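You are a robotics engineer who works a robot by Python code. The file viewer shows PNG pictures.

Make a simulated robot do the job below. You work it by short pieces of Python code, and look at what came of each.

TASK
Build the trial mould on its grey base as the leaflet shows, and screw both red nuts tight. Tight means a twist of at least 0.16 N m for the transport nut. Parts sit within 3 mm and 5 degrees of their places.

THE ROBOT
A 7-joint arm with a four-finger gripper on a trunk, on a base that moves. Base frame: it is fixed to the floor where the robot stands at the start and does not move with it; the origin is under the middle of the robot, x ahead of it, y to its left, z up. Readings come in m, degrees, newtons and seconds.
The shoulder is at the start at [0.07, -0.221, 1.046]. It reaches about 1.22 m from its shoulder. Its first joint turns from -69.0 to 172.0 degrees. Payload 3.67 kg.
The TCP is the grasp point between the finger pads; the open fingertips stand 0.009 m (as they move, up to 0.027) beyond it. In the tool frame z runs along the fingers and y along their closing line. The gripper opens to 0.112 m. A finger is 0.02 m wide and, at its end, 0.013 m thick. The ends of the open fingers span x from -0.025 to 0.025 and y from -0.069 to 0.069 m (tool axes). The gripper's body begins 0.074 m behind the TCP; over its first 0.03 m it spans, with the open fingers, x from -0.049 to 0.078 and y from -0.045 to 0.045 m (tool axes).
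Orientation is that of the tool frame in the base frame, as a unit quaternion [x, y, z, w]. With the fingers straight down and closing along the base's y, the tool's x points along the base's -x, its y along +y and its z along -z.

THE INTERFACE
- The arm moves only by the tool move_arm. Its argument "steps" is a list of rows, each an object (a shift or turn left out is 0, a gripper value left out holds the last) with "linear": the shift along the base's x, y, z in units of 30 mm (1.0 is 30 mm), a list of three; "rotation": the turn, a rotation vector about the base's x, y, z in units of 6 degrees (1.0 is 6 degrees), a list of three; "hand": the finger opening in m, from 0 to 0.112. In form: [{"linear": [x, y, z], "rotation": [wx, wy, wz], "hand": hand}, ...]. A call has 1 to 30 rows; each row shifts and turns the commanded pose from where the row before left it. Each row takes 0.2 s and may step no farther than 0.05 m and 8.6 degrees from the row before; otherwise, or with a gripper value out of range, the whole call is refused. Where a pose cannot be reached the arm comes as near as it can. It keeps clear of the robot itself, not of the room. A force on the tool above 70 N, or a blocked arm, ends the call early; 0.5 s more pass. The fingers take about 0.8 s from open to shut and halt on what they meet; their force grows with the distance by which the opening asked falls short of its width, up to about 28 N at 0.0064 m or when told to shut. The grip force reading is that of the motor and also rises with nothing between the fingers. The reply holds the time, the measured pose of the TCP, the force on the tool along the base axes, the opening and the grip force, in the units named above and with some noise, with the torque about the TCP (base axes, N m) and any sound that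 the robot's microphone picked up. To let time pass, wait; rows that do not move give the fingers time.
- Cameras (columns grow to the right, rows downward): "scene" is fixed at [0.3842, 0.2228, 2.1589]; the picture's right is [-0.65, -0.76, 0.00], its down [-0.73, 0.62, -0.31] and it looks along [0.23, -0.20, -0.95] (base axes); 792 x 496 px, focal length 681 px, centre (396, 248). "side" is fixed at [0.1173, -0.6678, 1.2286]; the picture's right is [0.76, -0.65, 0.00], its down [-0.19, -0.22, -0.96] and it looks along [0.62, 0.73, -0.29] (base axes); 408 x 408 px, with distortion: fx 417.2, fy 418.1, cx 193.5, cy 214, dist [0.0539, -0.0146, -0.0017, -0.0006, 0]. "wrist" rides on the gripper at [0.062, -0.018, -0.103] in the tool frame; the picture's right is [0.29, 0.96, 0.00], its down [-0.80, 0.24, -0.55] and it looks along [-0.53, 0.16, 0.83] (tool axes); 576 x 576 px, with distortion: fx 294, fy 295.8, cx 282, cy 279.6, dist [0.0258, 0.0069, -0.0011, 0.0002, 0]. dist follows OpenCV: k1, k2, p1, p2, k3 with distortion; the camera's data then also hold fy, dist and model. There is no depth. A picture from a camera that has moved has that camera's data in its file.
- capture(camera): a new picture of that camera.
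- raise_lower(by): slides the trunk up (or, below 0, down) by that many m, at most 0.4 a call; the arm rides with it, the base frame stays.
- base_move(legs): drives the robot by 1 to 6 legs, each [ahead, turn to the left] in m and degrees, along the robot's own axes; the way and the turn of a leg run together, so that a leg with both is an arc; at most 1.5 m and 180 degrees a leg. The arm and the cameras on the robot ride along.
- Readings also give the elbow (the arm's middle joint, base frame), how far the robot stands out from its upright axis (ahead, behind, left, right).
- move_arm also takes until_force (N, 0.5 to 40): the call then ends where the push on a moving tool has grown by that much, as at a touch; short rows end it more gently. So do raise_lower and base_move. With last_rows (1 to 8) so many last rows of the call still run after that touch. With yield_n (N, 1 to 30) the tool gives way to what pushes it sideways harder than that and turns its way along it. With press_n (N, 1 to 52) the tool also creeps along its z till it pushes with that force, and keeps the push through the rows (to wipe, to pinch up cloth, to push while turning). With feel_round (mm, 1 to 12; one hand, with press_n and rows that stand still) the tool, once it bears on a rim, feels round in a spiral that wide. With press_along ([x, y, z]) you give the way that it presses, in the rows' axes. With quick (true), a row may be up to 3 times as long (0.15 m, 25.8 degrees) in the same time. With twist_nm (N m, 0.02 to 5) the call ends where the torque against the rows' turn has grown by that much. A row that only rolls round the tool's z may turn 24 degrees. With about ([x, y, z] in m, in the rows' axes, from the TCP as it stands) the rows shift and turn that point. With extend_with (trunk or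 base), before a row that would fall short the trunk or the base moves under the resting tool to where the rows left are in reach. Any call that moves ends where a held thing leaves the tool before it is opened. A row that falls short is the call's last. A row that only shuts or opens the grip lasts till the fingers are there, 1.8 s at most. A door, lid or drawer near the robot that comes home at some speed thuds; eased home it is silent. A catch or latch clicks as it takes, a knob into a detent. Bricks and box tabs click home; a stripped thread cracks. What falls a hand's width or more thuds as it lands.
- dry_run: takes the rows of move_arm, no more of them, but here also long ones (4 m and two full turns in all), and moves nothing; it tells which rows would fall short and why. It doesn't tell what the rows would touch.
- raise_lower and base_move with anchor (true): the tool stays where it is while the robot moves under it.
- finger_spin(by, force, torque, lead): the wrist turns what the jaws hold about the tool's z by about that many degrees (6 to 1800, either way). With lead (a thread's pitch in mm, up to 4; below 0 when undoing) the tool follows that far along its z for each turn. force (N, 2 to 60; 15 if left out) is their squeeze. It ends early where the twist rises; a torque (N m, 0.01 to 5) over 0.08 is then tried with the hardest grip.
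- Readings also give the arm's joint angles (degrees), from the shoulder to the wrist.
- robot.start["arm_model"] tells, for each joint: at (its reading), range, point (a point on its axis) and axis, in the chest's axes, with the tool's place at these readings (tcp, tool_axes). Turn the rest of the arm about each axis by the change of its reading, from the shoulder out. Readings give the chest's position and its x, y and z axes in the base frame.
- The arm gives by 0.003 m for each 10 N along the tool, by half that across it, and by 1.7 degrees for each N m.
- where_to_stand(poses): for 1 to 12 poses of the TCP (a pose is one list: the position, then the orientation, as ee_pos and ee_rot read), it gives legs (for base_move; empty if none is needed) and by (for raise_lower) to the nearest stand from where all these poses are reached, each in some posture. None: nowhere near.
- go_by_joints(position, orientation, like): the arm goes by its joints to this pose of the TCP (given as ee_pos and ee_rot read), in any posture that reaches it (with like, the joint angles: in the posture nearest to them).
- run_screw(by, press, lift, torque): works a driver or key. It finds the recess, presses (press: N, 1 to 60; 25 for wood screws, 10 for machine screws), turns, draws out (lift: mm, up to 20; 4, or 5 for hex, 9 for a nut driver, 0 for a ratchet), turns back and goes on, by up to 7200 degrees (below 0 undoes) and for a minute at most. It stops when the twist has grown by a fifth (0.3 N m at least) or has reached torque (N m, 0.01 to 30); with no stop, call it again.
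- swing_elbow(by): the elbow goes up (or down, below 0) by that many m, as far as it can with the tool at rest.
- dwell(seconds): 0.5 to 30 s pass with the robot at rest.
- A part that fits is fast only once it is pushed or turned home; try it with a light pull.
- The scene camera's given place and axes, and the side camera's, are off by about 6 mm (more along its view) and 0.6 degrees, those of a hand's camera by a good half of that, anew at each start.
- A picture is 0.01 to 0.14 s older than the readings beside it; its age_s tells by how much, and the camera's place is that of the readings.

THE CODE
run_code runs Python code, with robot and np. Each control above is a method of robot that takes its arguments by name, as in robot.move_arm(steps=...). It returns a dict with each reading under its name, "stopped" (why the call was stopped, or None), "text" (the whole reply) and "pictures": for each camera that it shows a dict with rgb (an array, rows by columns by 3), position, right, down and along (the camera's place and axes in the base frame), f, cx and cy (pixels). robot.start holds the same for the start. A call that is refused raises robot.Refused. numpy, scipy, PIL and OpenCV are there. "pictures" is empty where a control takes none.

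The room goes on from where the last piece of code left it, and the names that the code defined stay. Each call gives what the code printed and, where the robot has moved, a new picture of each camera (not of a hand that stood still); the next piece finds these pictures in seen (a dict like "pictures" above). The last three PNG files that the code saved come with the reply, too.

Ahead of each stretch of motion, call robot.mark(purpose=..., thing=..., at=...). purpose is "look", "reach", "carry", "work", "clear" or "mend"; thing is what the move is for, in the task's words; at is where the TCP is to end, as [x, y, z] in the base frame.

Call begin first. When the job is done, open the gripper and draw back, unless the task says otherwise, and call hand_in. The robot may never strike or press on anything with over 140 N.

Request:
begin()

```text
The code runs in /workdir/runs/start0.
time_s: 0.0
ee_pos: [0.5227, 0.1277, 1.1104]
ee_rot: [0.0, 1.0, 0.0, 0.0]
ft_force: [0.2, 0.3, -0.8]
wrist_torque: [0.0, -0.03, -0.02]
opening: 0.112
gripper_force: 0.1
joint angles: [168.0, -3.7, 40.2, 109.4, -5.7, -59.1, 43.0]
elbow: [0.2073, -0.1648, 1.5452]
trunk travel left (down, up): [-0.494, 0.346]
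robot x, y, heading: [0.0016, 0.003, -0.1]
stands out: [0.59, 0.28, 0.3, 0.3]
chest position: [0.0, 0.0004, 1.0467]
chest axes: [[1.0, 0.0, -0.0001], [0.0, 1.0, 0.0001], [0.0001, -0.0001, 1.0]]
at 0 s; pictures: scene, wrist, side
```

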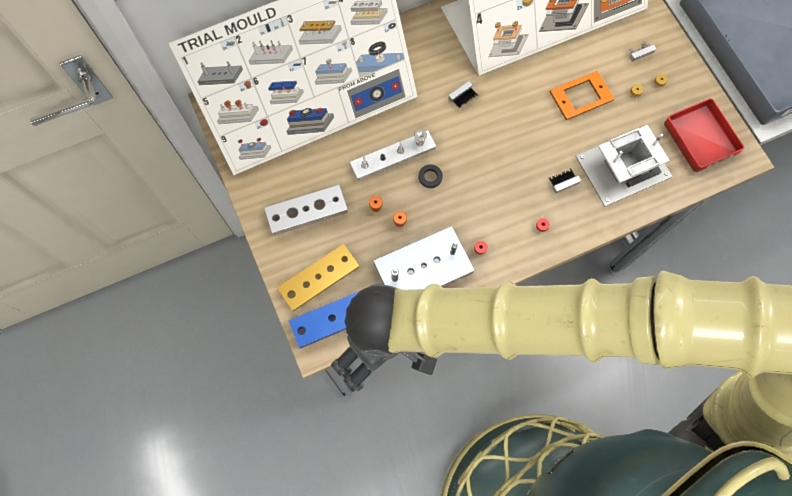

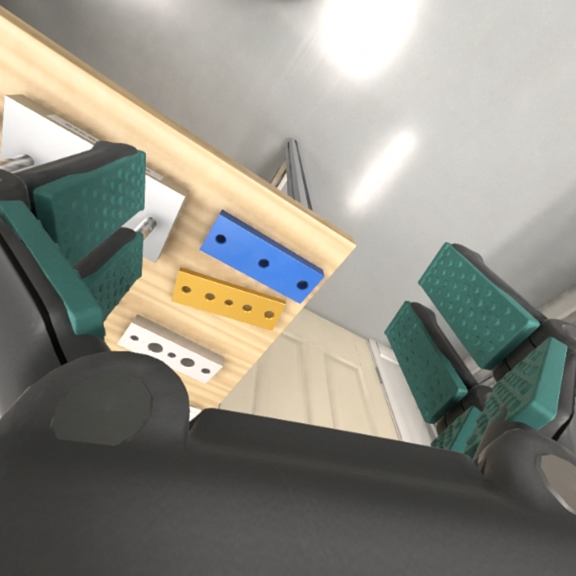

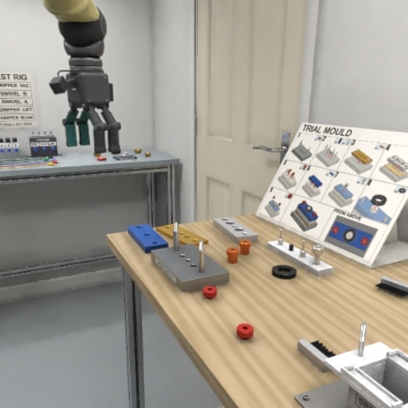

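```python
import numpy as np, cv2
from PIL import Image
print(robot.start.keys())
print(robot.start['text'])
print(robot.start['arm_model'])
P=robot.start['pictures']
for k,v in P.items():
    print(k,{a:b for a,b in v.items() if a!='rgb'}, v['rgb'].shape)
def crop(img,box,s,name):
    im=Image.fromarray(img).crop(box)
    im=im.resize((int(im.width*s),int(im.height*s)),Image.LANCZOS); im.save(name)
crop(P['scene']['rgb'],(160,0,430,185),5,'a.png')
crop(P['side']['rgb'],(250,110,408,280),7,'b.png')
crop(P['scene']['rgb'],(250,110,570,370),4,'c.png')
```

```text
dict_keys(['stopped', 'text', 'time_s', 'ee_pos', 'ee_rot', 'ft_force', 'wrist_torque', 'opening', 'gripper_force', 'joint angles', 'elbow', 'trunk travel left (down, up)', 'robot x, y, heading', 'stands out', 'chest position', 'chest axes', 'pictures', 'arm_model'])
time_s: 0.0
ee_pos: [0.5227, 0.1277, 1.1104]
ee_rot: [0.0, 1.0, 0.0, 0.0]
ft_force: [0.2, 0.3, -0.8]
wrist_torque: [0.0, -0.03, -0.02]
opening: 0.112
gripper_force: 0.1
joint angles: [168.0, -3.7, 40.2, 109.4, -5.7, -59.1, 43.0]
elbow: [0.2073, -0.1648, 1.5452]
trunk travel left (down, up): [-0.494, 0.346]
robot x, y, heading: [0.0016, 0.003, -0.1]
stands out: [0.59, 0.28, 0.3, 0.3]
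chest position: [0.0, 0.0004, 1.0467]
chest axes: [[1.0, 0.0, -0.0001], [0.0, 1.0, 0.0001], [0.0001, -0.0001, 1.0]]
{'at': [167.98, -3.75, 40.15, 109.41, -5.71, -59.11, 42.96], 'range': [[-66.0, 170.0], [-23.0, 147.0], [-147.0, 147.0], [2.0, 144.0], [-164.0, 164.0], [-115.0, 115.0], [-172.0, 172.0]], 'point': [[0.0699, -0.136, 0.0001], [0.0699, -0.2213, 0.0001], [0.1023, -0.2111, 0.1524], [0.2049, -0.1638, 0.5003], [0.3174, -0.0638, 0.4527], [0.5224, 0.1271, 0.2852], [0.5224, 0.1271, 0.2302]], 'axis': [[0.0, -1.0, 0.0001], [0.9781, 0.0, -0.2081], [0.2076, 0.0655, 0.976], [-0.6411, 0.7627, 0.0852], [0.6279, 0.5851, -0.5133], [0.6818, -0.7315, 0.0002], [0.0003, 0.0, -1.0]], 'slides': [False, False, False, False, False, False, False], 'tcp': [0.5224, 0.1271, 0.0637], 'tool_axes': [[-1.0, -0.0005, -0.0003], [-0.0005, 1.0, 0.0], [0.0003, 0.0, -1.0]]}
scene {'position': array([0.3842, 0.2228, 2.1589]), 'right': array([-0.6467, -0.7627,  0.    ]), 'down': array([-0.7259,  0.6155, -0.307 ]), 'along': array([ 0.2341, -0.1985, -0.9517]), 'f': 681.4, 'cx': 396.0, 'cy': 248.0, 'age_s': 0.017} (496, 792, 3)
wrist {'position': array([0.4593, 0.1091, 1.2119]), 'right': array([-2.877e-01,  9.578e-01, -2.000e-04]), 'down': array([0.7973, 0.2396, 0.554 ]), 'along': array([ 0.5307,  0.1592, -0.8325]), 'f': 294.0, 'cx': 282.0, 'cy': 279.6, 'fy': 295.8, 'dist': array([ 0.0258,  0.0069, -0.0011,  0.0002,  0.    ]), 'model': 'radial', 'age_s': 0.038} (576, 576, 3)
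side {'position': array([ 0.1173, -0.6678,  1.2286]), 'right': array([ 0.7615, -0.6481,  0.    ]), 'down': array([-0.1885, -0.2215, -0.9568]), 'along': array([ 0.6201,  0.7286, -0.2908]), 'f': 417.2, 'cx': 193.5, 'cy': 214.0, 'fy': 418.1, 'dist': array([ 0.0539, -0.0146, -0.0017, -0.0006,  0.    ]), 'model': 'radial', 'age_s': 0.018} (408, 408, 3)
at 0 s; pictures: a.png, b.png, c.png
```

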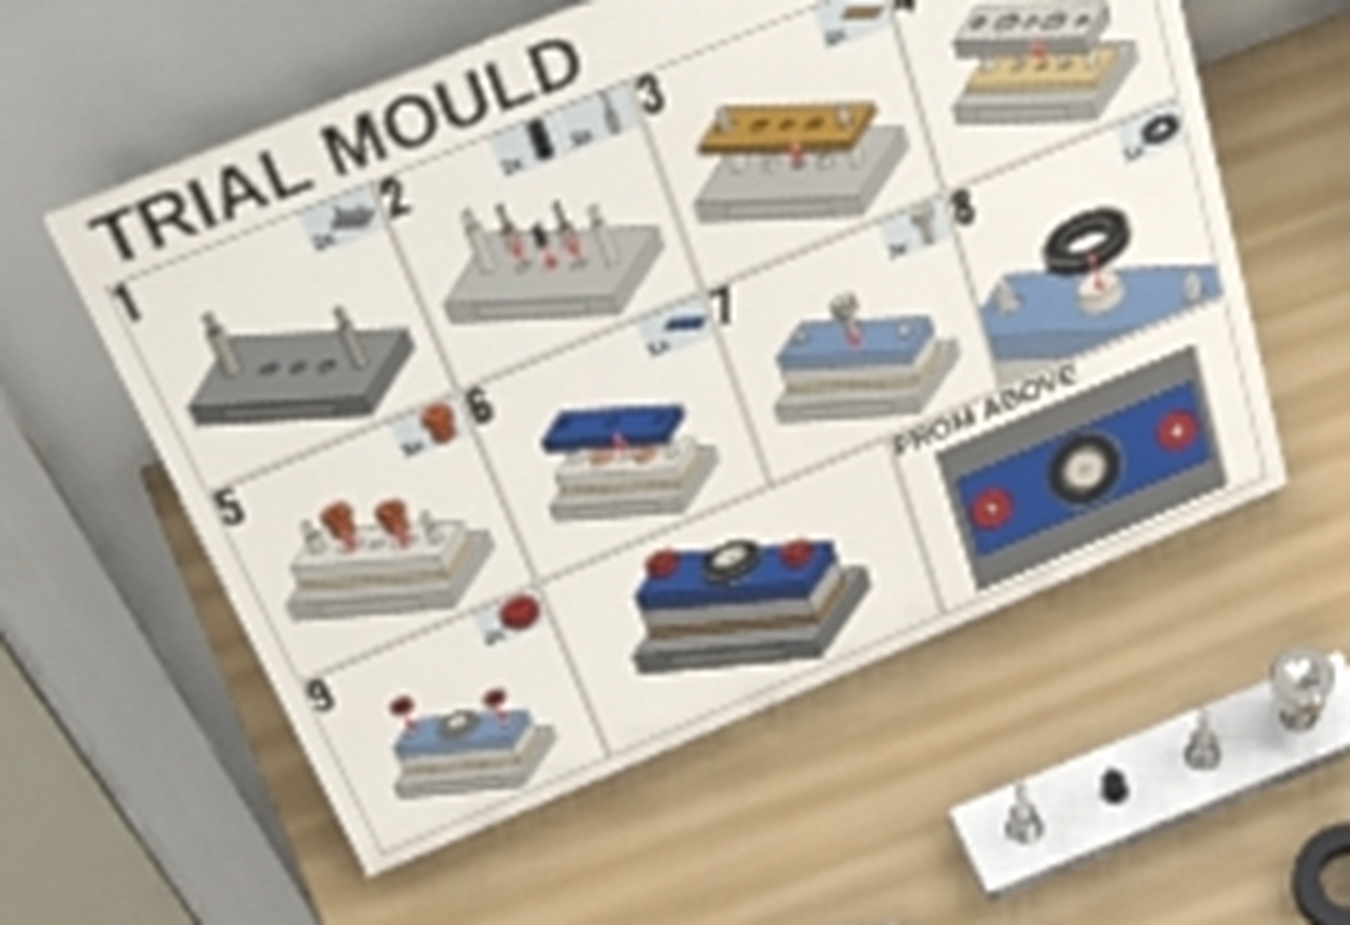

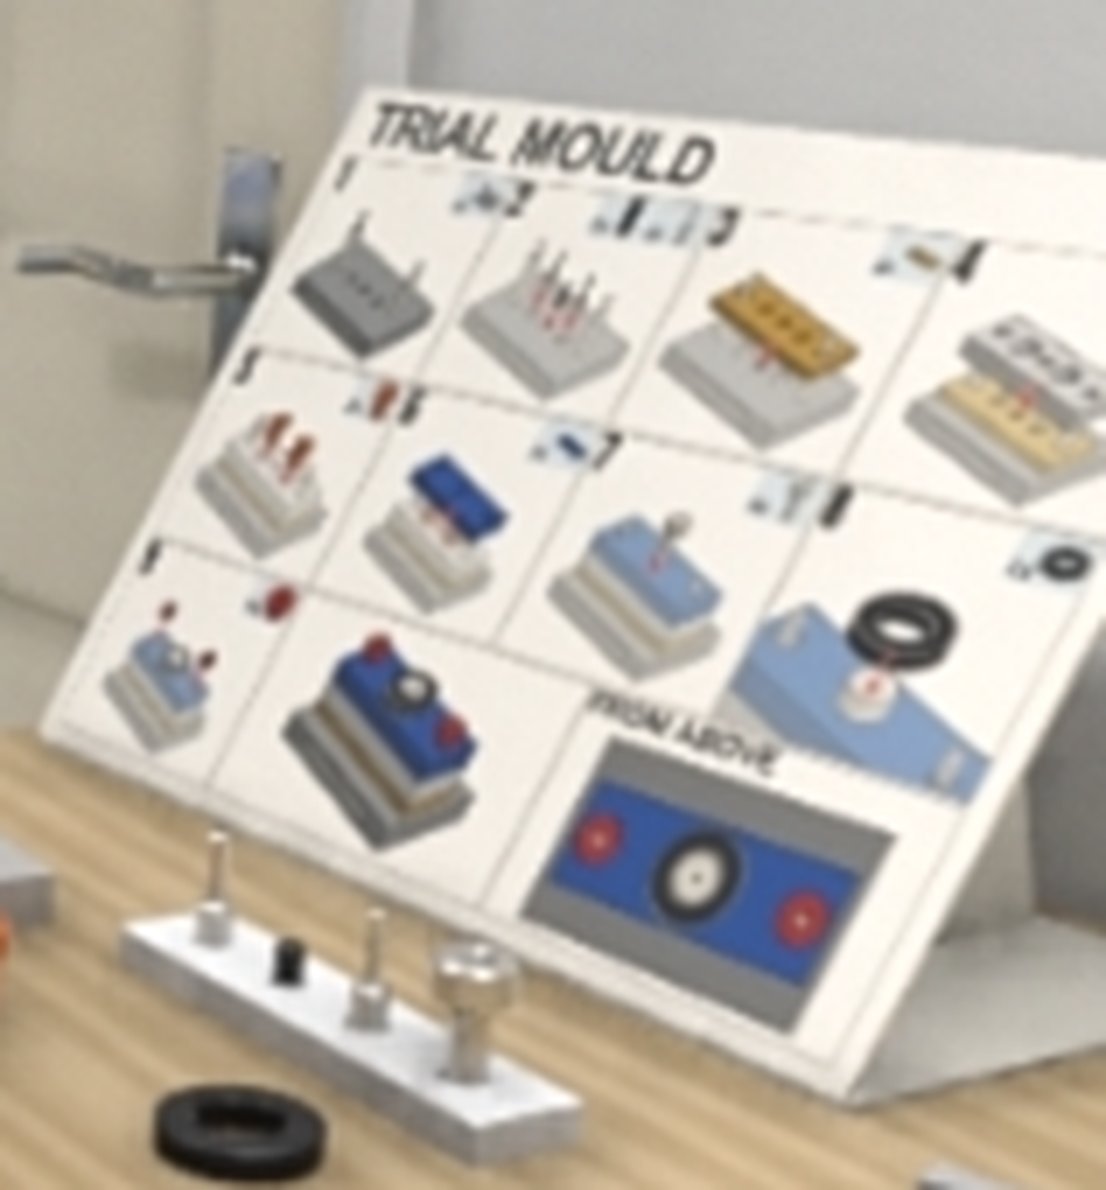

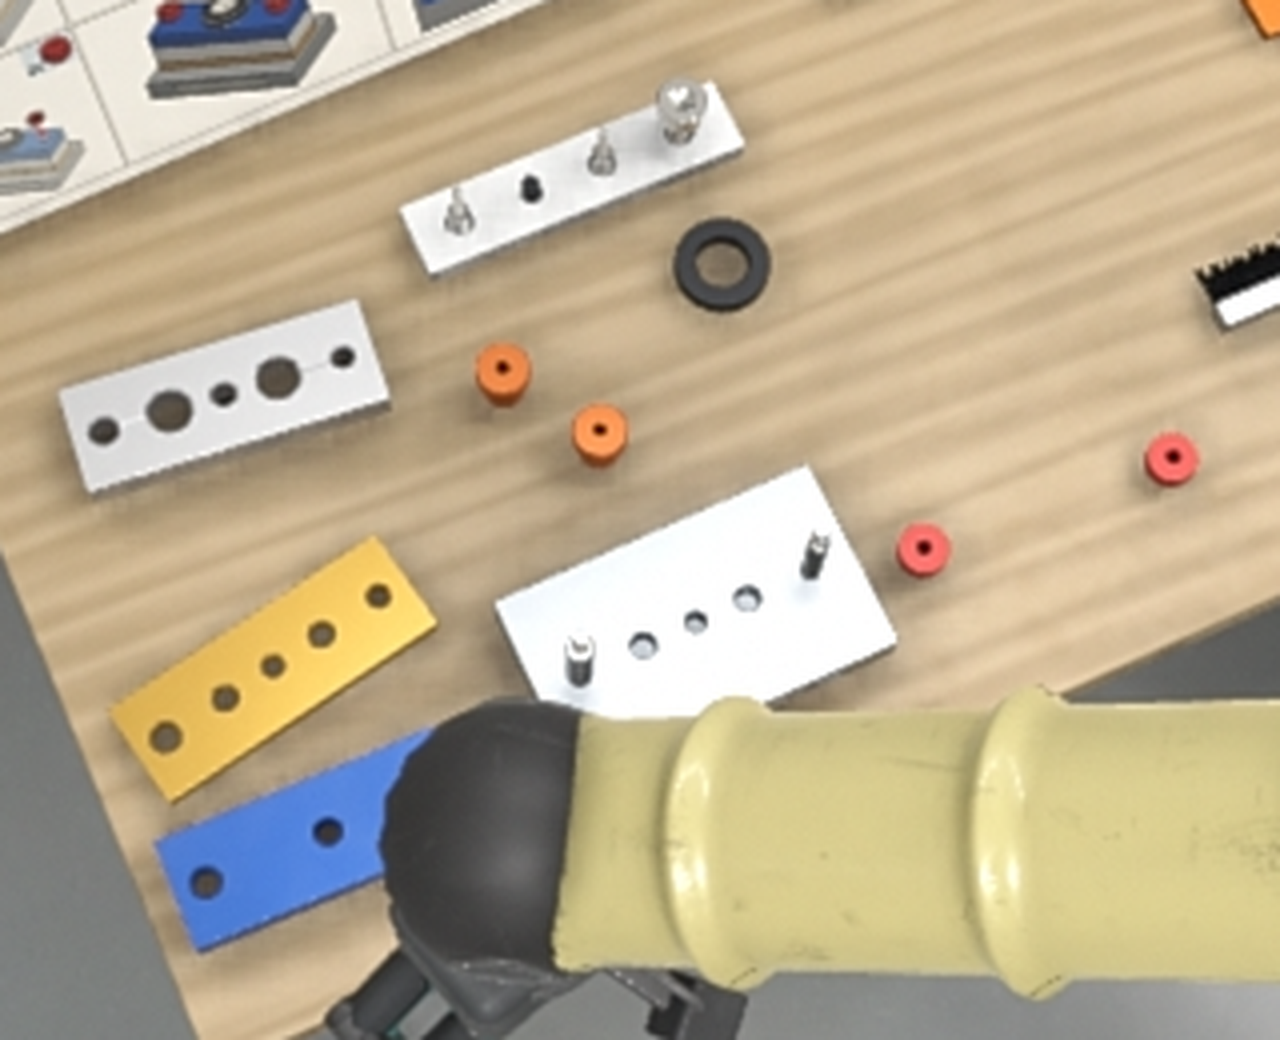

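```python
from scipy.spatial.transform import Rotation as R
def cap(cam,n=1):
    acc=None
    for i in range(n):
        r=robot.capture(camera=cam); p=r['pictures'][cam]
        acc=p['rgb'].astype(float) if acc is None else acc+p['rgb']
    p=dict(p); p['rgb']=np.clip(acc/n+0.5,0,255).astype(np.uint8); p['r']={k:v for k,v in r.items() if k!='pictures'}
    return p
def Kd(p):
    K=np.array([[p['f'],0,p['cx']],[0,p.get('fy',p['f']),p['cy']],[0,0,1.]])
    return K,np.array(p.get('dist',np.zeros(5)),float)
def Rc(p): return np.array([p['right'],p['down'],p['along']],float)
def ray(p,uv):
    K,d=Kd(p)
    n=cv2.undistortPoints(np.array(uv,float).reshape(1,1,2),K,d).ravel()
    v=Rc(p).T@np.array([n[0],n[1],1]); return v/np.linalg.norm(v)
def onz(p,uv,z):
    v=ray(p,uv); o=np.array(p['position']); return o+v*(z-o[2])/v[2]
def proj(p,X):
    K,d=Kd(p); X=np.atleast_2d(np.array(X,float))
    c=(X-np.array(p['position']))@Rc(p).T
    return cv2.projectPoints(c,np.zeros(3),np.zeros(3),K,d)[0].reshape(-1,2)
def tri(obs):
    A=np.zeros((3,3));b=np.zeros(3)
    for p,uv in obs:
        v=ray(p,uv);M=np.eye(3)-np.outer(v,v);A+=M;b+=M@np.array(p['position'])
    X=np.linalg.solve(A,b)
    return X,[np.round(proj(p,X)[0]-uv,1) for p,uv in obs]
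from PIL import ImageDraw
def gcrop(img,box,s,name,step=10,pts=None):
    im=Image.fromarray(img).crop(box)
    im=im.resize((int(im.width*s),int(im.height*s)),Image.BICUBIC)
    d=ImageDraw.Draw(im)
    for x in range((box[0]//step+1)*step,box[2],step):
        X=(x-box[0]+0.5)*s; d.line([(X,0),(X,8)],fill=(255,0,255)); d.text((X-8,9),str(x),fill=(255,0,255))
        for y in range((box[1]//step+1)*step,box[3],step):
            Y=(y-box[1]+0.5)*s; d.ellipse([X-1,Y-1,X+1,Y+1],fill=(255,0,255))
    for y in range((box[1]//step+1)*step,box[3],step):
        Y=(y-box[1]+0.5)*s; d.line([(0,Y),(8,Y)],fill=(255,0,255)); d.text((10,Y-5),str(y),fill=(255,0,255))
    if pts is not None:
        for u,v in pts:
            X=(u-box[0]+0.5)*s;Y=(v-box[1]+0.5)*s; d.ellipse([X-1.5,Y-1.5,X+1.5,Y+1.5],fill=(0,255,0))
    im.save(name)
S0=cap('scene',8);D0=cap('side',8);W0=cap('wrist',8)
print(S0['r'])
gcrop(D0['rgb'],(120,205,270,310),9,'a.png')
gcrop(D0['rgb'],(220,215,345,345),9,'b.png')
gcrop(W0['rgb'],(0,80,340,400),3.5,'c.png',20)
```

```text
{'stopped': None, 'text': 'taken', 'taken': ''}
at 0 s; pictures: a.png, b.png, c.png
```

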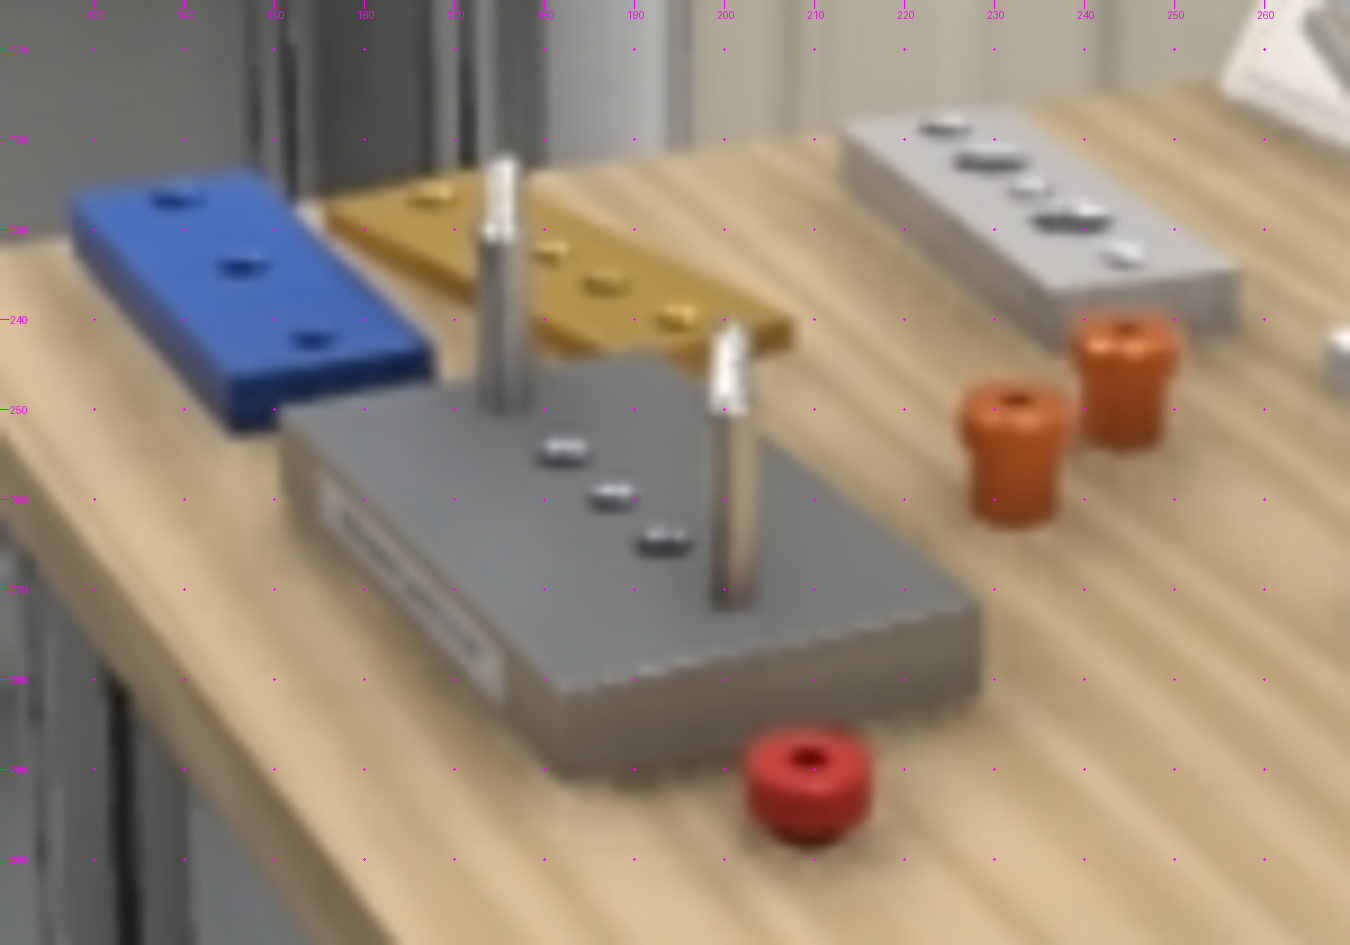

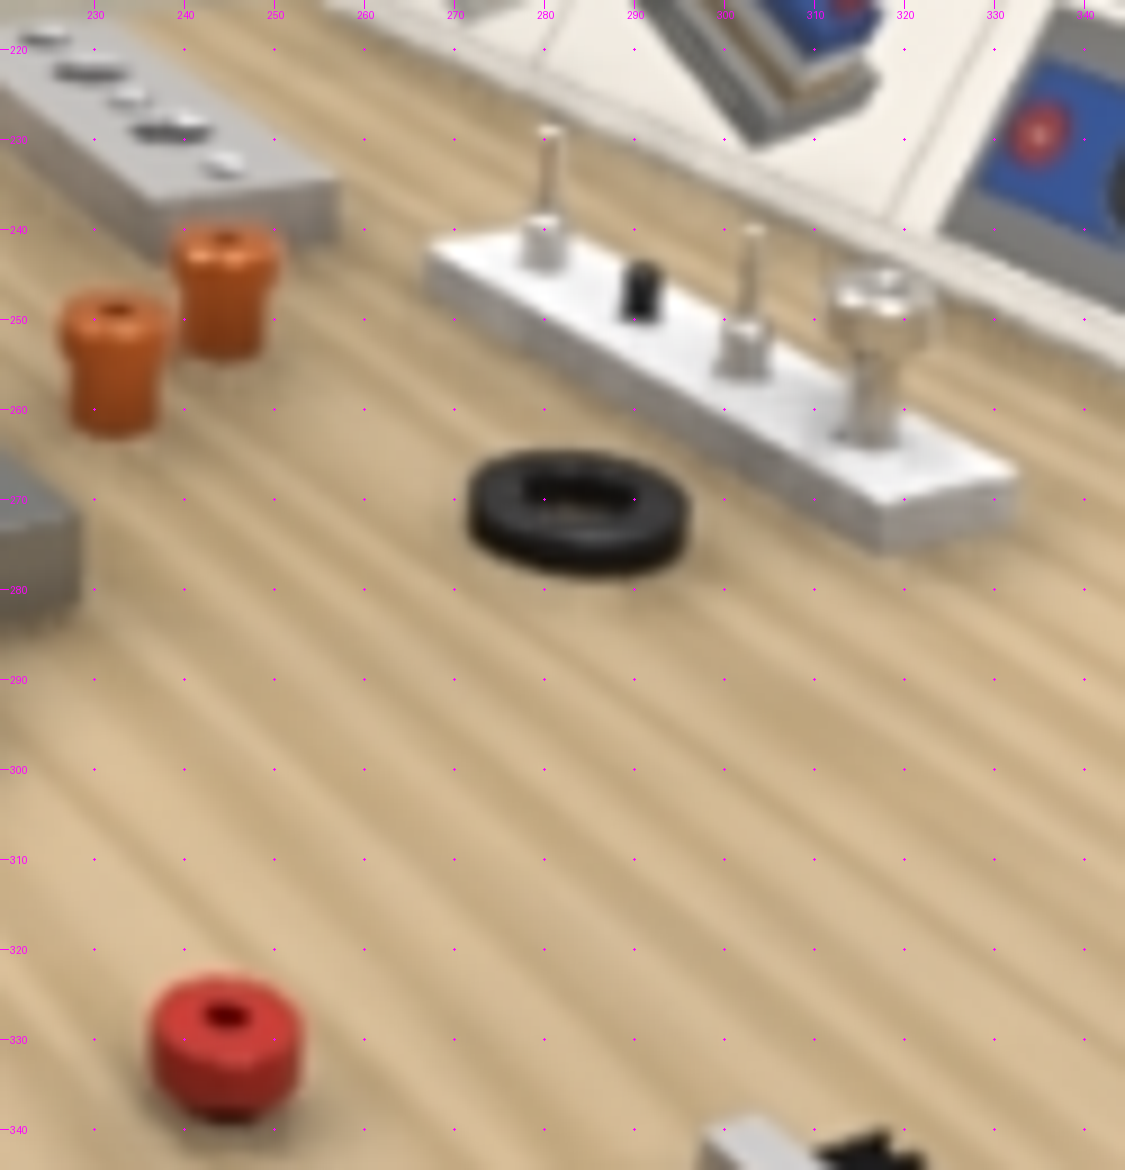

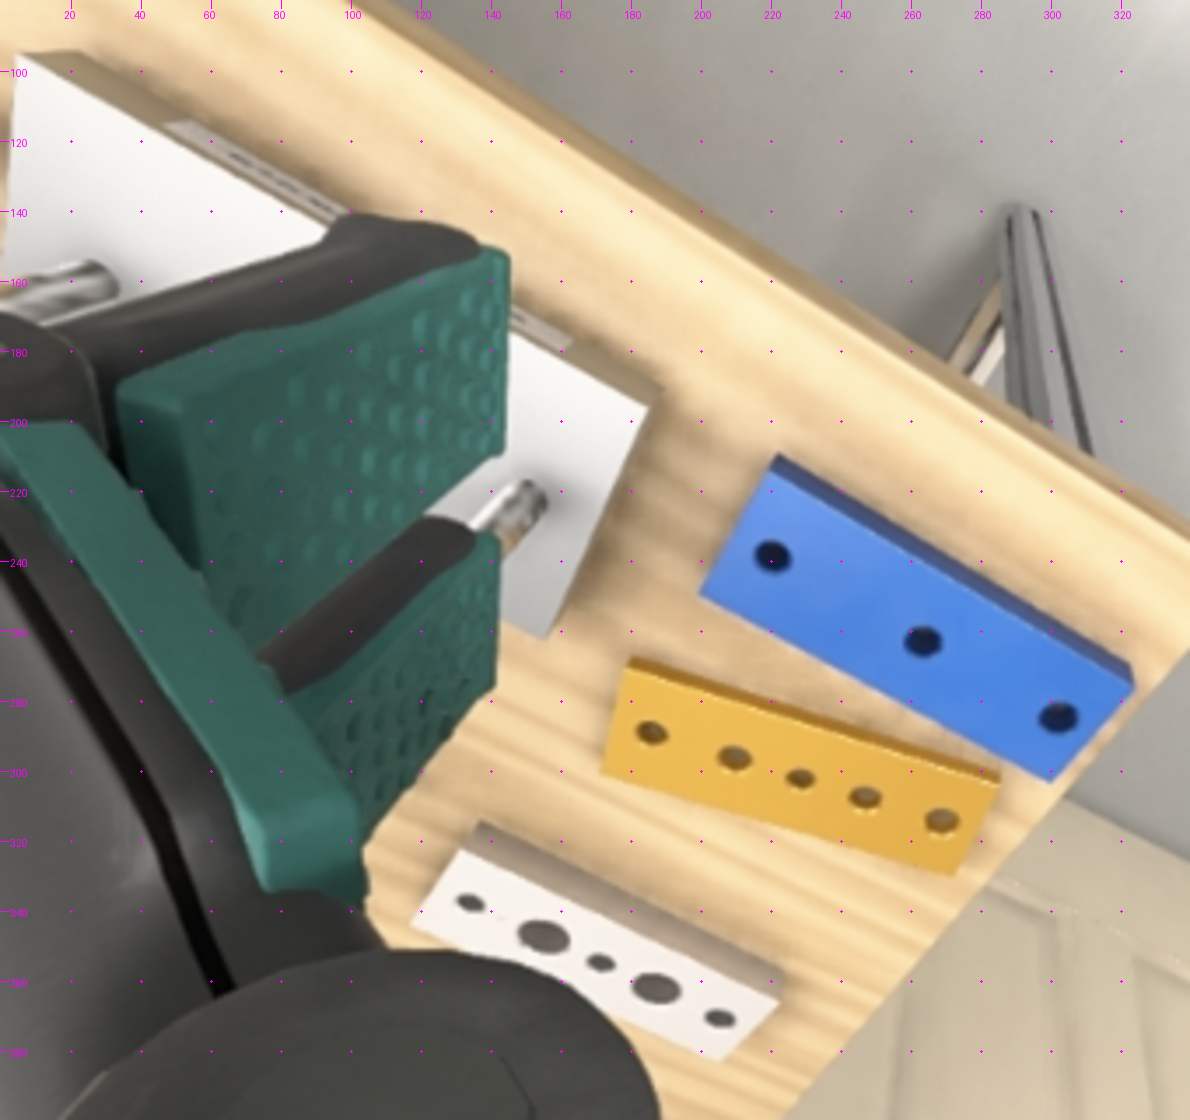

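```python
def s4(x,y): return (250+x/4-0.5,110+y/4-0.5)
def da(x,y): return (120+x/9-0.5,205+y/9-0.5)
def db(x,y): return (220+x/9-0.5,215+y/9-0.5)
def w0(x,y): return (x/3.5-0.5,80+y/3.5-0.5)
pts={
'bh1':[(S0,s4(643,645)),(D0,da(563,452))],
'bh2':[(S0,s4(695,622)),(D0,da(611,497))],
'bh3':[(S0,s4(747,598)),(D0,da(663,543))],
'bFL':[(S0,s4(497,603)),(D0,da(655,350)),(W0,w0(545,640))],
'bFR':[(S0,s4(807,465)),(D0,da(980,597))],
'bNR':[(S0,s4(897,643)),(D0,da(560,688)),(W0,w0(18,53))],
'pLtop':[(S0,s4(579,645)),(D0,da(505,160))],
'pRtop':[(S0,s4(819,541)),(D0,da(733,323))],
'nut1':[(S0,s4(924,547)),(D0,da(809,759))],
'nut2':[(S0,s4(1173,456)),(D0,db(227,1016))],
'or1':[(S0,s4(600,430)),(D0,da(1017,400))],
'or2':[(S0,s4(503,367)),(D0,da(1126,328))],
'ring':[(S0,s4(722,262)),(D0,db(580,497))],
'g1':[(S0,s4(104,430)),(D0,da(945,127)),(W0,w0(720,1018))],
'g2':[(S0,s4(169,411)),(D0,da(991,161)),(W0,w0(656,988))],
'g3':[(S0,s4(224,394)),(D0,da(1029,188)),(W0,w0(601,963))],
'g4':[(S0,s4(278,377)),(D0,da(1072,219)),(W0,w0(544,937))],
'g5':[(S0,s4(343,356)),(D0,da(1124,255)),(W0,w0(471,903))],
'y1':[(S0,s4(166,737)),(D0,da(431,197)),(W0,w0(942,821))],
'y3':[(S0,s4(273,666)),(D0,da(550,252)),(W0,w0(800,778))],
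'y4':[(S0,s4(321,634)),(D0,da(604,283)),(W0,w0(734,758))],
'y5':[(S0,s4(378,596)),(D0,da(677,318)),(W0,w0(652,733))],
'b1':[(S0,s4(206,883)),(D0,da(176,199)),(W0,w0(1058,717))],
'b2':[(S0,s4(328,831)),(D0,da(243,265)),(W0,w0(923,641))],
'b3':[(D0,da(314,339)),(W0,w0(773,557))],
'pin1top':[(S0,s4(457,190)),(D0,db(551,130))],
'pin2top':[(S0,s4(603,132)),(D0,db(755,230))],
'blacktop':[(S0,s4(531,184)),(D0,db(643,266))],
'spruetop':[(S0,s4(681,101)),(D0,db(884,285))],
'rNL':[(S0,s4(433,276)),(D0,db(428,247))],
'rNR':[(S0,s4(745,146)),(D0,db(884,503))],
'rFR':[(S0,s4(712,84)),(D0,db(1020,470))],
}
X0={}
for k,o in pts.items():
    X,e=tri(o);X0[k]=X;print(k,X.round(4),e)
```

```text
bh1 [ 0.6373 -0.0291  0.8902] [array([0.5, 3.5]), array([ 3., -1.])]
bh2 [ 0.6299 -0.056   0.8896] [array([0.5, 3.5]), array([ 3.1, -1. ])]
bh3 [ 0.6227 -0.0831  0.8895] [array([0.4, 3.6]), array([ 3.3, -1.1])]
bFL [0.6962 0.0094 0.8868] [array([2.2, 4.5]), array([2.1, 0.4]), array([-0.3,  5.4])]
bFR [ 0.655  -0.1504  0.8905] [array([0.2, 3.6]), array([ 3.4, -1.2])]
bNR [ 0.554  -0.1263  0.89  ] [array([3.2, 4.4]), array([ 1.7, -0.3]), array([ 2.5, 10.3])]
pLtop [0.6453 0.0048 0.9519] [array([0.4, 2.7]), array([ 2.2, -0.7])]
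pRtop [ 0.6125 -0.1135  0.9518] [array([0.2, 2.1]), array([ 1.9, -0.7])]
nut1 [ 0.5879 -0.169   0.8813] [array([0.4, 3.4]), array([ 3.5, -1.2])]
nut2 [ 0.5436 -0.296   0.8808] [array([0.2, 3.1]), array([ 3.8, -1.3])]
or1 [ 0.7341 -0.0833  0.8951] [array([0.1, 3.4]), array([ 2.9, -1.1])]
or2 [ 0.7902 -0.0675  0.8957] [array([0.1, 3.7]), array([ 3. , -1.1])]
ring [ 0.7697 -0.1951  0.8747] [array([-0.1,  3.3]), array([ 3.1, -1.2])]
g1 [0.893  0.1021 0.8825] [array([1.6, 5. ]), array([2.5, 0.7]), array([-0.2,  4.5])]
g2 [0.8804 0.0704 0.8822] [array([1.8, 4.7]), array([2.4, 0.7]), array([0.1, 4.6])]
g3 [0.8694 0.044  0.883 ] [array([1.8, 4.7]), array([2.5, 0.6]), array([0.1, 4.7])]
g4 [0.8593 0.0176 0.8828] [array([1.8, 4.6]), array([2.5, 0.6]), array([0. , 4.7])]
g5 [ 0.8464 -0.0142  0.8835] [array([1.9, 4.8]), array([2.5, 0.7]), array([-0. ,  5.1])]
y1 [0.7502 0.1739 0.8729] [array([2. , 5.4]), array([2.2, 0.7]), array([-0.8,  5. ])]
y3 [0.7446 0.1113 0.8736] [array([2.4, 5. ]), array([2.2, 0.8]), array([-0.3,  5.5])]
y4 [0.742  0.0834 0.8732] [array([2.4, 5.1]), array([2.4, 0.6]), array([-0.1,  5.4])]
y5 [0.7392 0.0496 0.8732] [array([2.5, 5. ]), array([2.3, 0.6]), array([-0. ,  5.6])]
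b1 [0.6792 0.2024 0.8807] [array([2.4, 5.3]), array([2. , 0.6]), array([-0.9,  5.5])]
b2 [0.6612 0.1425 0.8811] [array([2.6, 5.2]), array([2. , 0.6]), array([-1.,  6.])]
b3 [0.6343 0.0817 0.8843] [array([-0.6,  0.4]), array([-0.8,  1.1])]
pin1top [ 0.8711 -0.1051  0.9168] [array([-0.2,  3.9]), array([ 3.2, -1.3])]
pin2top [ 0.8493 -0.182   0.9164] [array([-0.3,  3.5]), array([ 3.1, -1.3])]
blacktop [ 0.8597 -0.1431  0.893 ] [array([-0.2,  3.3]), array([ 2.8, -1.1])]
spruetop [ 0.8377 -0.2238  0.9172] [array([-0.3,  2.9]), array([ 2.7, -1.1])]
rNL [ 0.8578 -0.0765  0.8791] [array([-0. ,  3.2]), array([ 2.5, -1. ])]
rNR [ 0.8106 -0.2459  0.8789] [array([-0.3,  3. ]), array([ 2.9, -1.1])]
rFR [ 0.8484 -0.256   0.8795] [array([-0.3,  3. ]), array([ 2.9, -1.2])]
at 0 s; pictures: none, as the robot has not moved
```

```python
gcrop(D0['rgb'],(40,40,140,170),9,'a.png')
# rectify the leaflet
src=np.float32([[169,42],[385,-48],[416.5,96.5],[233.5,175]])
H=cv2.getPerspectiveTransform(src,np.float32([[0,0],[1400,0],[1400,1000],[0,1000]]))
Image.fromarray(cv2.warpPerspective(S0['rgb'],H,(1400,1000),flags=cv2.INTER_LANCZOS4)).save('b.png')
crop(W0['rgb'],(0,0,576,576),2,'c.png')
```

```text
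at 0 s; pictures: a.png, b.png, c.png
```

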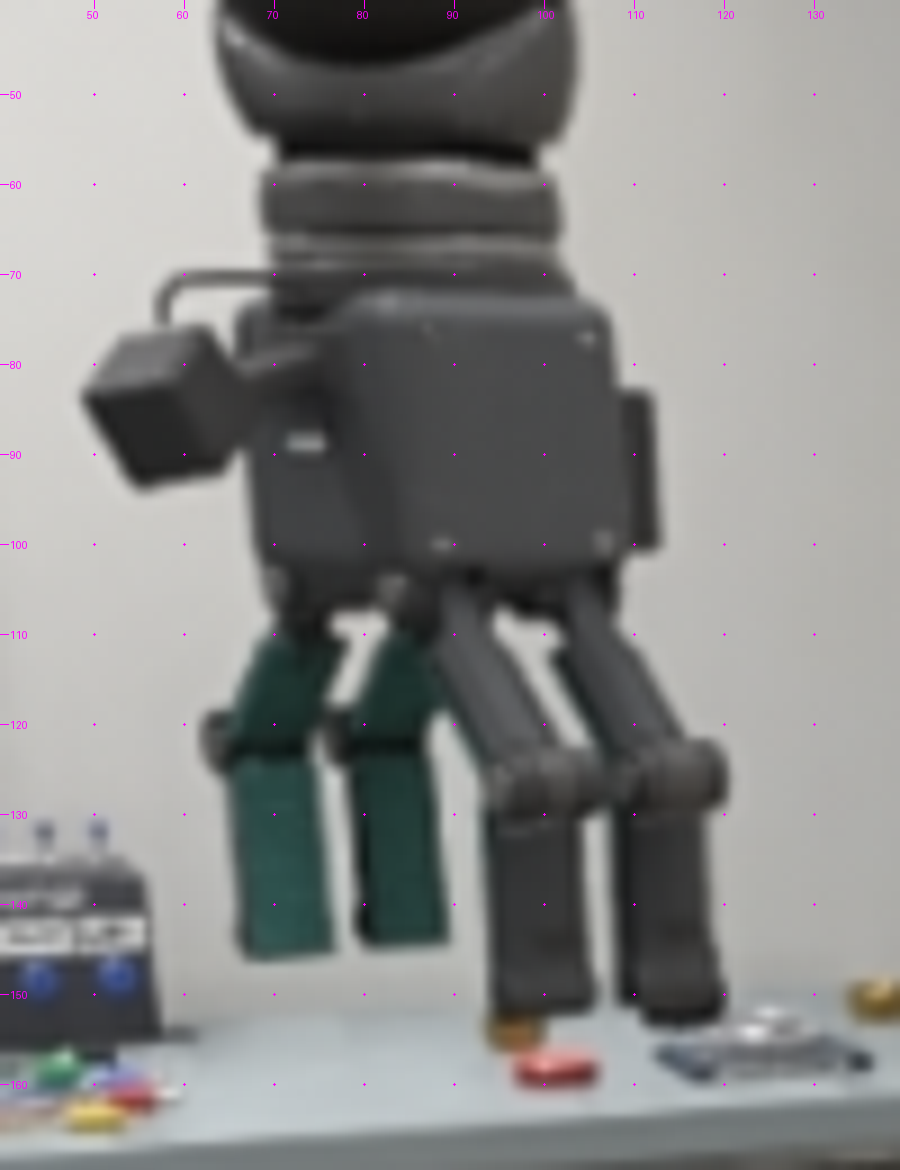

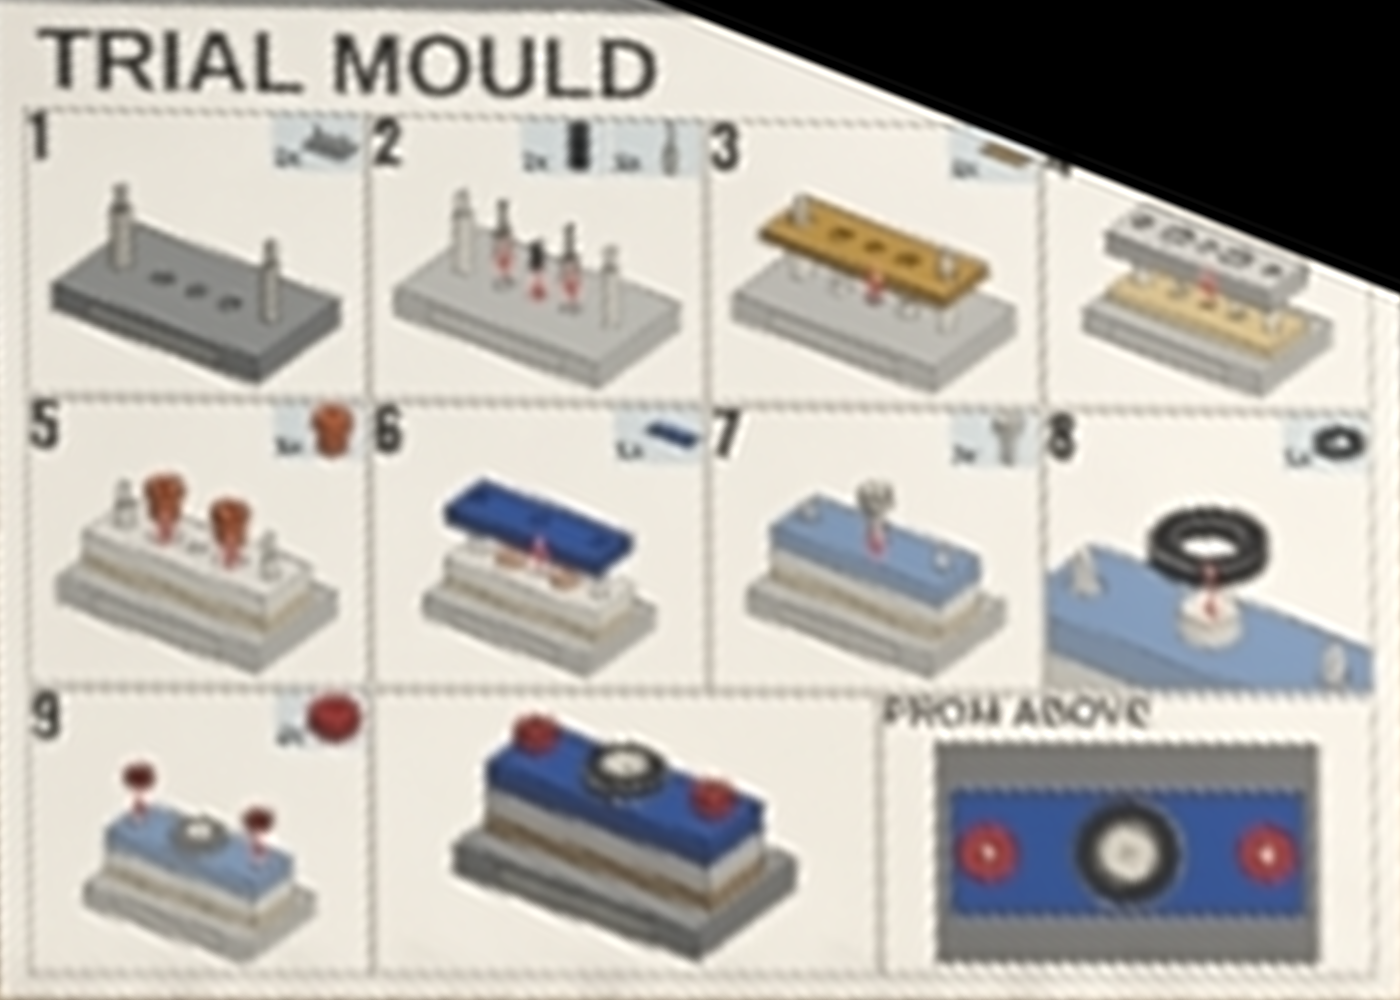

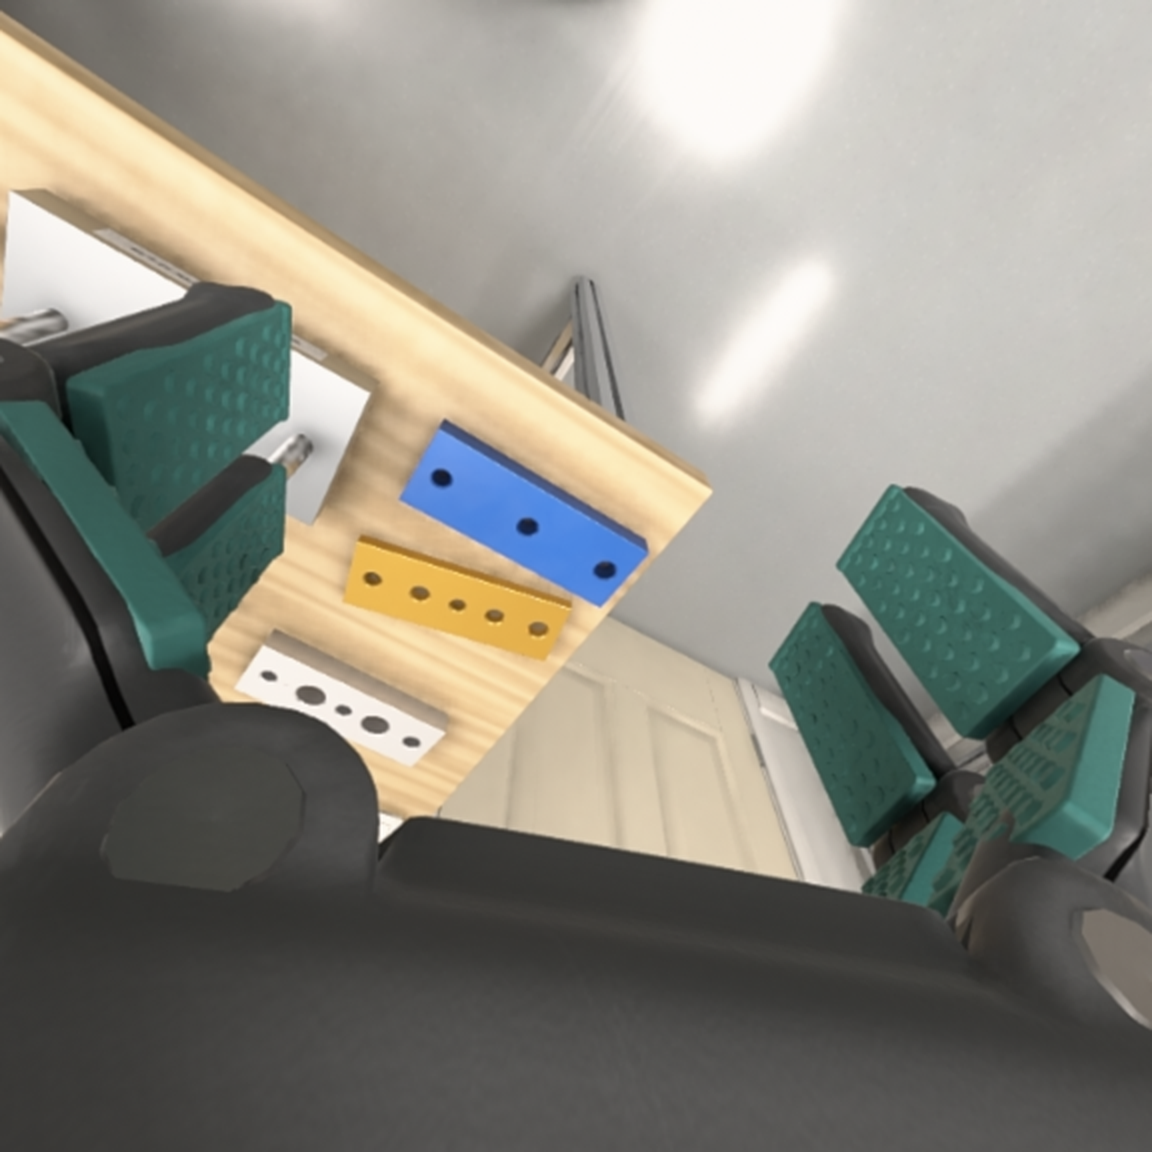

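```python
for i in range(3):
    p=cap('wrist');print(p['position'],p['right'],p['down'],p['along'])
R0=R.from_quat([0,1,0,0])
def Ryaw(psi): return R.from_euler('z',psi,degrees=True)*R0
LAST=dict(robot.start)
CMD={'p':np.array(LAST['ee_pos'],float),'R':R.from_quat(LAST['ee_rot']),'h':0.112}
def yaw_of(Rm):
    m=(Rm*R0.inv()).as_matrix(); return np.degrees(np.arctan2(m[1,0],m[0,0]))
def show(r):
    Rm=R.from_quat(r['ee_rot']); z=Rm.as_matrix()[:,2]
    print('t',r['time_s'],'pos',r['ee_pos'],'yaw %.2f'%yaw_of(Rm),'zax',np.degrees(z[:2]).round(2),'F',r['ft_force'],'T',r['wrist_torque'],'open',r['opening'],'gf',r['gripper_force'],'stop',r['stopped'])
    extra={k:v for k,v in r.items() if k not in robot.start}
    if extra: print('   ',extra)
def path_rows(wps,Rt=None,hand=None,v=0.18,w=35,rad=0.03,rot_span=(0,1),hand_span=(0,1),nmin=3):
    # rounded polyline from the commanded pose, eased at both ends
    P=[CMD['p']]+[np.array(x,float) for x in wps]
    D=[P[0]]
    for i in range(1,len(P)-1):
        a,b,c=P[i-1],P[i],P[i+1]
        la,lc=np.linalg.norm(b-a),np.linalg.norm(c-b)
        ri=rad[i-1] if np.ndim(rad) else rad
        s=b+(a-b)/la*min(ri,la*(0.9 if i==1 else 0.5)); e=b+(c-b)/lc*min(ri,lc*(0.9 if i==len(P)-2 else 0.5))
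        for t in np.linspace(0,1,15): D.append((1-t)**2*s+2*t*(1-t)*b+t*t*e)
    D.append(P[-1]);D=np.array(D)
    L=np.r_[0,np.cumsum(np.linalg.norm(np.diff(D,axis=0),axis=1))]
    Rt=CMD['R'] if Rt is None else Rt
    rv=(Rt*CMD['R'].inv()).as_rotvec(degrees=True)
    n=max(nmin,int(np.ceil(L[-1]/v/0.2*1.3)))
    while True:
        t=np.linspace(0,1,n+1); s=0.35*t+0.65*(3*t*t-2*t**3)
        Q=np.c_[[np.interp(s*L[-1],L,D[:,k]) for k in range(3)]].T
        sr=np.clip((s-rot_span[0])/(rot_span[1]-rot_span[0]),0,1)
        if np.max(np.diff(sr))*np.linalg.norm(rv)<=min(8.4,w*0.2*1.2) and np.max(np.linalg.norm(np.diff(Q,axis=0),axis=1))<0.049: break
        n+=1
    sh=np.clip((s-hand_span[0])/(hand_span[1]-hand_span[0]),0,1)
    rows=[];hl=CMD['h']
    for i in range(n):
        row={'linear':((Q[i+1]-Q[i])/0.03).tolist(),'rotation':(rv*(sr[i+1]-sr[i])/6).tolist()}
        if hand is not None and sh[i+1]>0:
            h=CMD['h']+(hand-CMD['h'])*sh[i+1]
            if abs(h-hand)<0.004: h=hand
            if abs(h-hl)>=0.004 or (h==hand and hl!=hand): row['hand']=float(h);hl=h
        rows.append(row)
    return rows,P[-1],Rt
def sync(r):
    CMD['p']=np.array(r['ee_pos'],float)
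def go(wps,Rt=None,hand=None,kw={},still=0,**a):
    global LAST
    rows,pe,Re=path_rows(wps,Rt,hand,**a)
    rows+= [{'linear':[0,0,0]}]*still
    for i in range(0,len(rows),30):
        r=robot.move_arm(steps=rows[i:i+30],**kw); LAST=r
        if r['stopped']: break
    CMD['p']=pe;CMD['R']=Re
    if hand is not None: CMD['h']=hand
    if r['stopped']: sync(r)
    show(r); return r
for name,p,psi in [('overbase',[0.65,-0.04,1.03],-15),('rack',[0.875,-0.147,0.91],-15),('grey',[0.87,0.044,0.9],68),('grey2',[0.87,0.044,0.9],-112),('base',[0.63,-0.056,0.92],75),('base2',[0.63,-0.056,0.92],-105),('nut',[0.544,-0.296,0.9],-15)]:
    rows,_,_=path_rows([p],Ryaw(psi))
    print(name,len(rows),robot.dry_run(steps=rows)['text'])
for uv in [(233.5,175),(416.5,96.5)]: print(onz(S0,uv,0.868))
print(tri([(S0,(169,42)),(D0,(302,122))]))
```

```text
[0.4593 0.1091 1.2119] [-2.877e-01  9.578e-01 -2.000e-04] [0.7973 0.2396 0.554 ] [ 0.5307  0.1592 -0.8325]
[0.4593 0.1091 1.2119] [-2.877e-01  9.578e-01 -2.000e-04] [0.7973 0.2396 0.554 ] [ 0.5307  0.1592 -0.8325]
[0.4593 0.1091 1.2119] [-2.877e-01  9.578e-01 -2.000e-04] [0.7973 0.2396 0.554 ] [ 0.5307  0.1592 -0.8325]
overbase 9 every row is in reach
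rack 18 every row is in reach
grey 15 every row is in reach
grey2 18 every row is in reach
base 12 every row is in reach
base2 17 every row is in reach
nut 18 every row is in reach
[1.03904498 0.10681759 0.868     ]
[ 0.93367235 -0.30074459  0.868     ]
(array([1.17487512, 0.07377725, 1.13293624]), [array([-0.5,  5.4]), array([ 2.9, -1.7])])
at 0 s; pictures: scene, wrist, side
```

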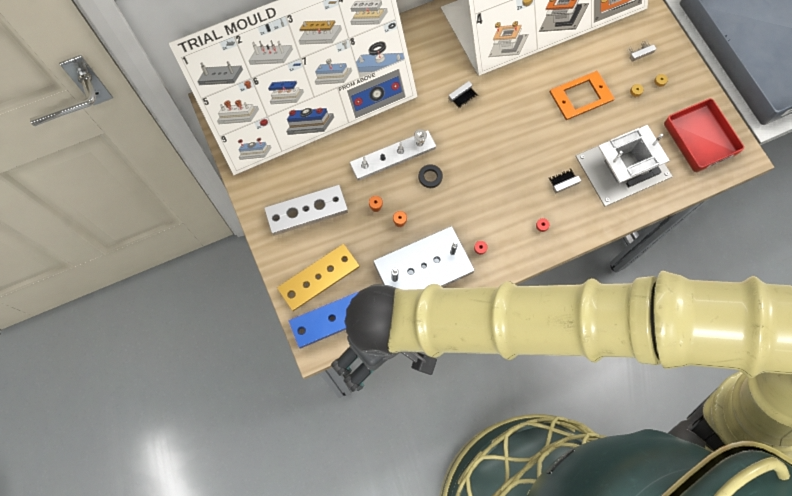

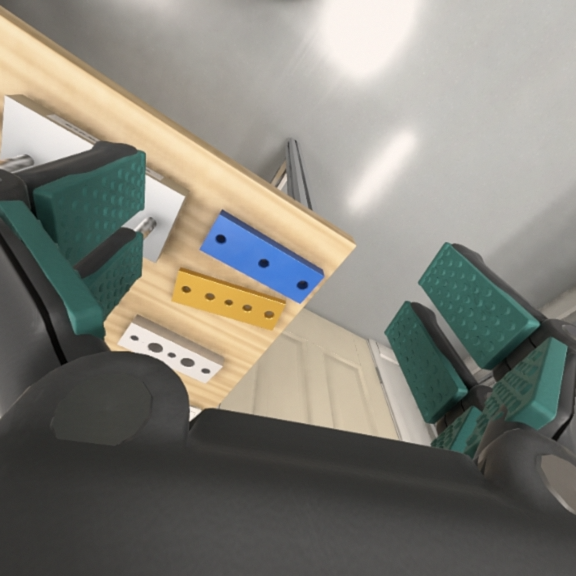

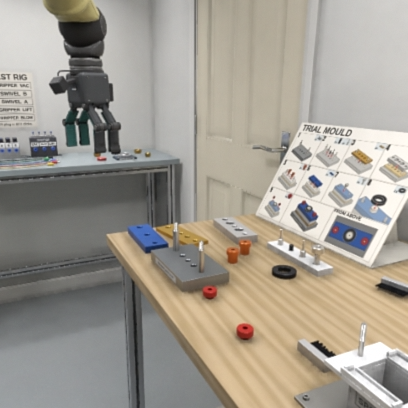

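```python
VIEWS={}
def snap(name,n=4):
    p=cap('wrist',n); p['ee']=np.array(LAST['ee_pos']);p['eR']=R.from_quat(LAST['ee_rot']);p['open']=LAST['opening'];VIEWS[name]=p;return p
W0['ee']=np.array(robot.start['ee_pos']);W0['eR']=R0;W0['open']=0.112;VIEWS['w0']=W0
robot.mark(purpose='reach',thing='black pin',at=[0.874,-0.147,0.91])
r=go([[0.674,-0.045,1.025]],Ryaw(-15),hand=0.07)
print(r['text'])
W1=snap('w1');S1=cap('scene',4);D1=cap('side',4)
print(W1['eR'].inv().apply(W1['position']-W1['ee']))
crop(W1['rgb'],(0,0,576,440),2.4,'a.png')
```

```text
t 2.3 pos [0.6736, -0.0447, 1.0235] yaw -14.82 zax [-0.33  0.16] F [-1.1, 0.5, -0.4] T [0.03, 0.0, 0.01] open 0.0703 gf 0.1 stop None
    {"joints allow a turn about the tool's z of": [90.0, -260.0]}
time_s: 2.3
ee_pos: [0.6736, -0.0447, 1.0235]
ee_rot: [0.129, 0.992, 0.001, -0.003]
ft_force: [-1.1, 0.5, -0.4]
wrist_torque: [0.03, 0.0, 0.01]
opening: 0.0703
gripper_force: 0.1
joint angles: [154.3, 5.5, 25.3, 105.9, -18.7, -54.2, 47.2]
elbow: [0.3243, -0.2548, 1.5004]
joints allow a turn about the tool's z of: [90.0, -260.0]
trunk travel left (down, up): [-0.494, 0.346]
robot x, y, heading: [0.0016, 0.003, -0.1]
stands out: [0.744, 0.28, 0.3, 0.332]
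chest position: [0.0, 0.0004, 1.0471]
chest axes: [[1.0, 0.0, -0.0001], [0.0, 1.0, 0.0001], [0.0001, -0.0001, 1.0]]
[ 0.06154708 -0.01754046 -0.10284133]
at 2 s; pictures: scene, wrist, side, a.png
```

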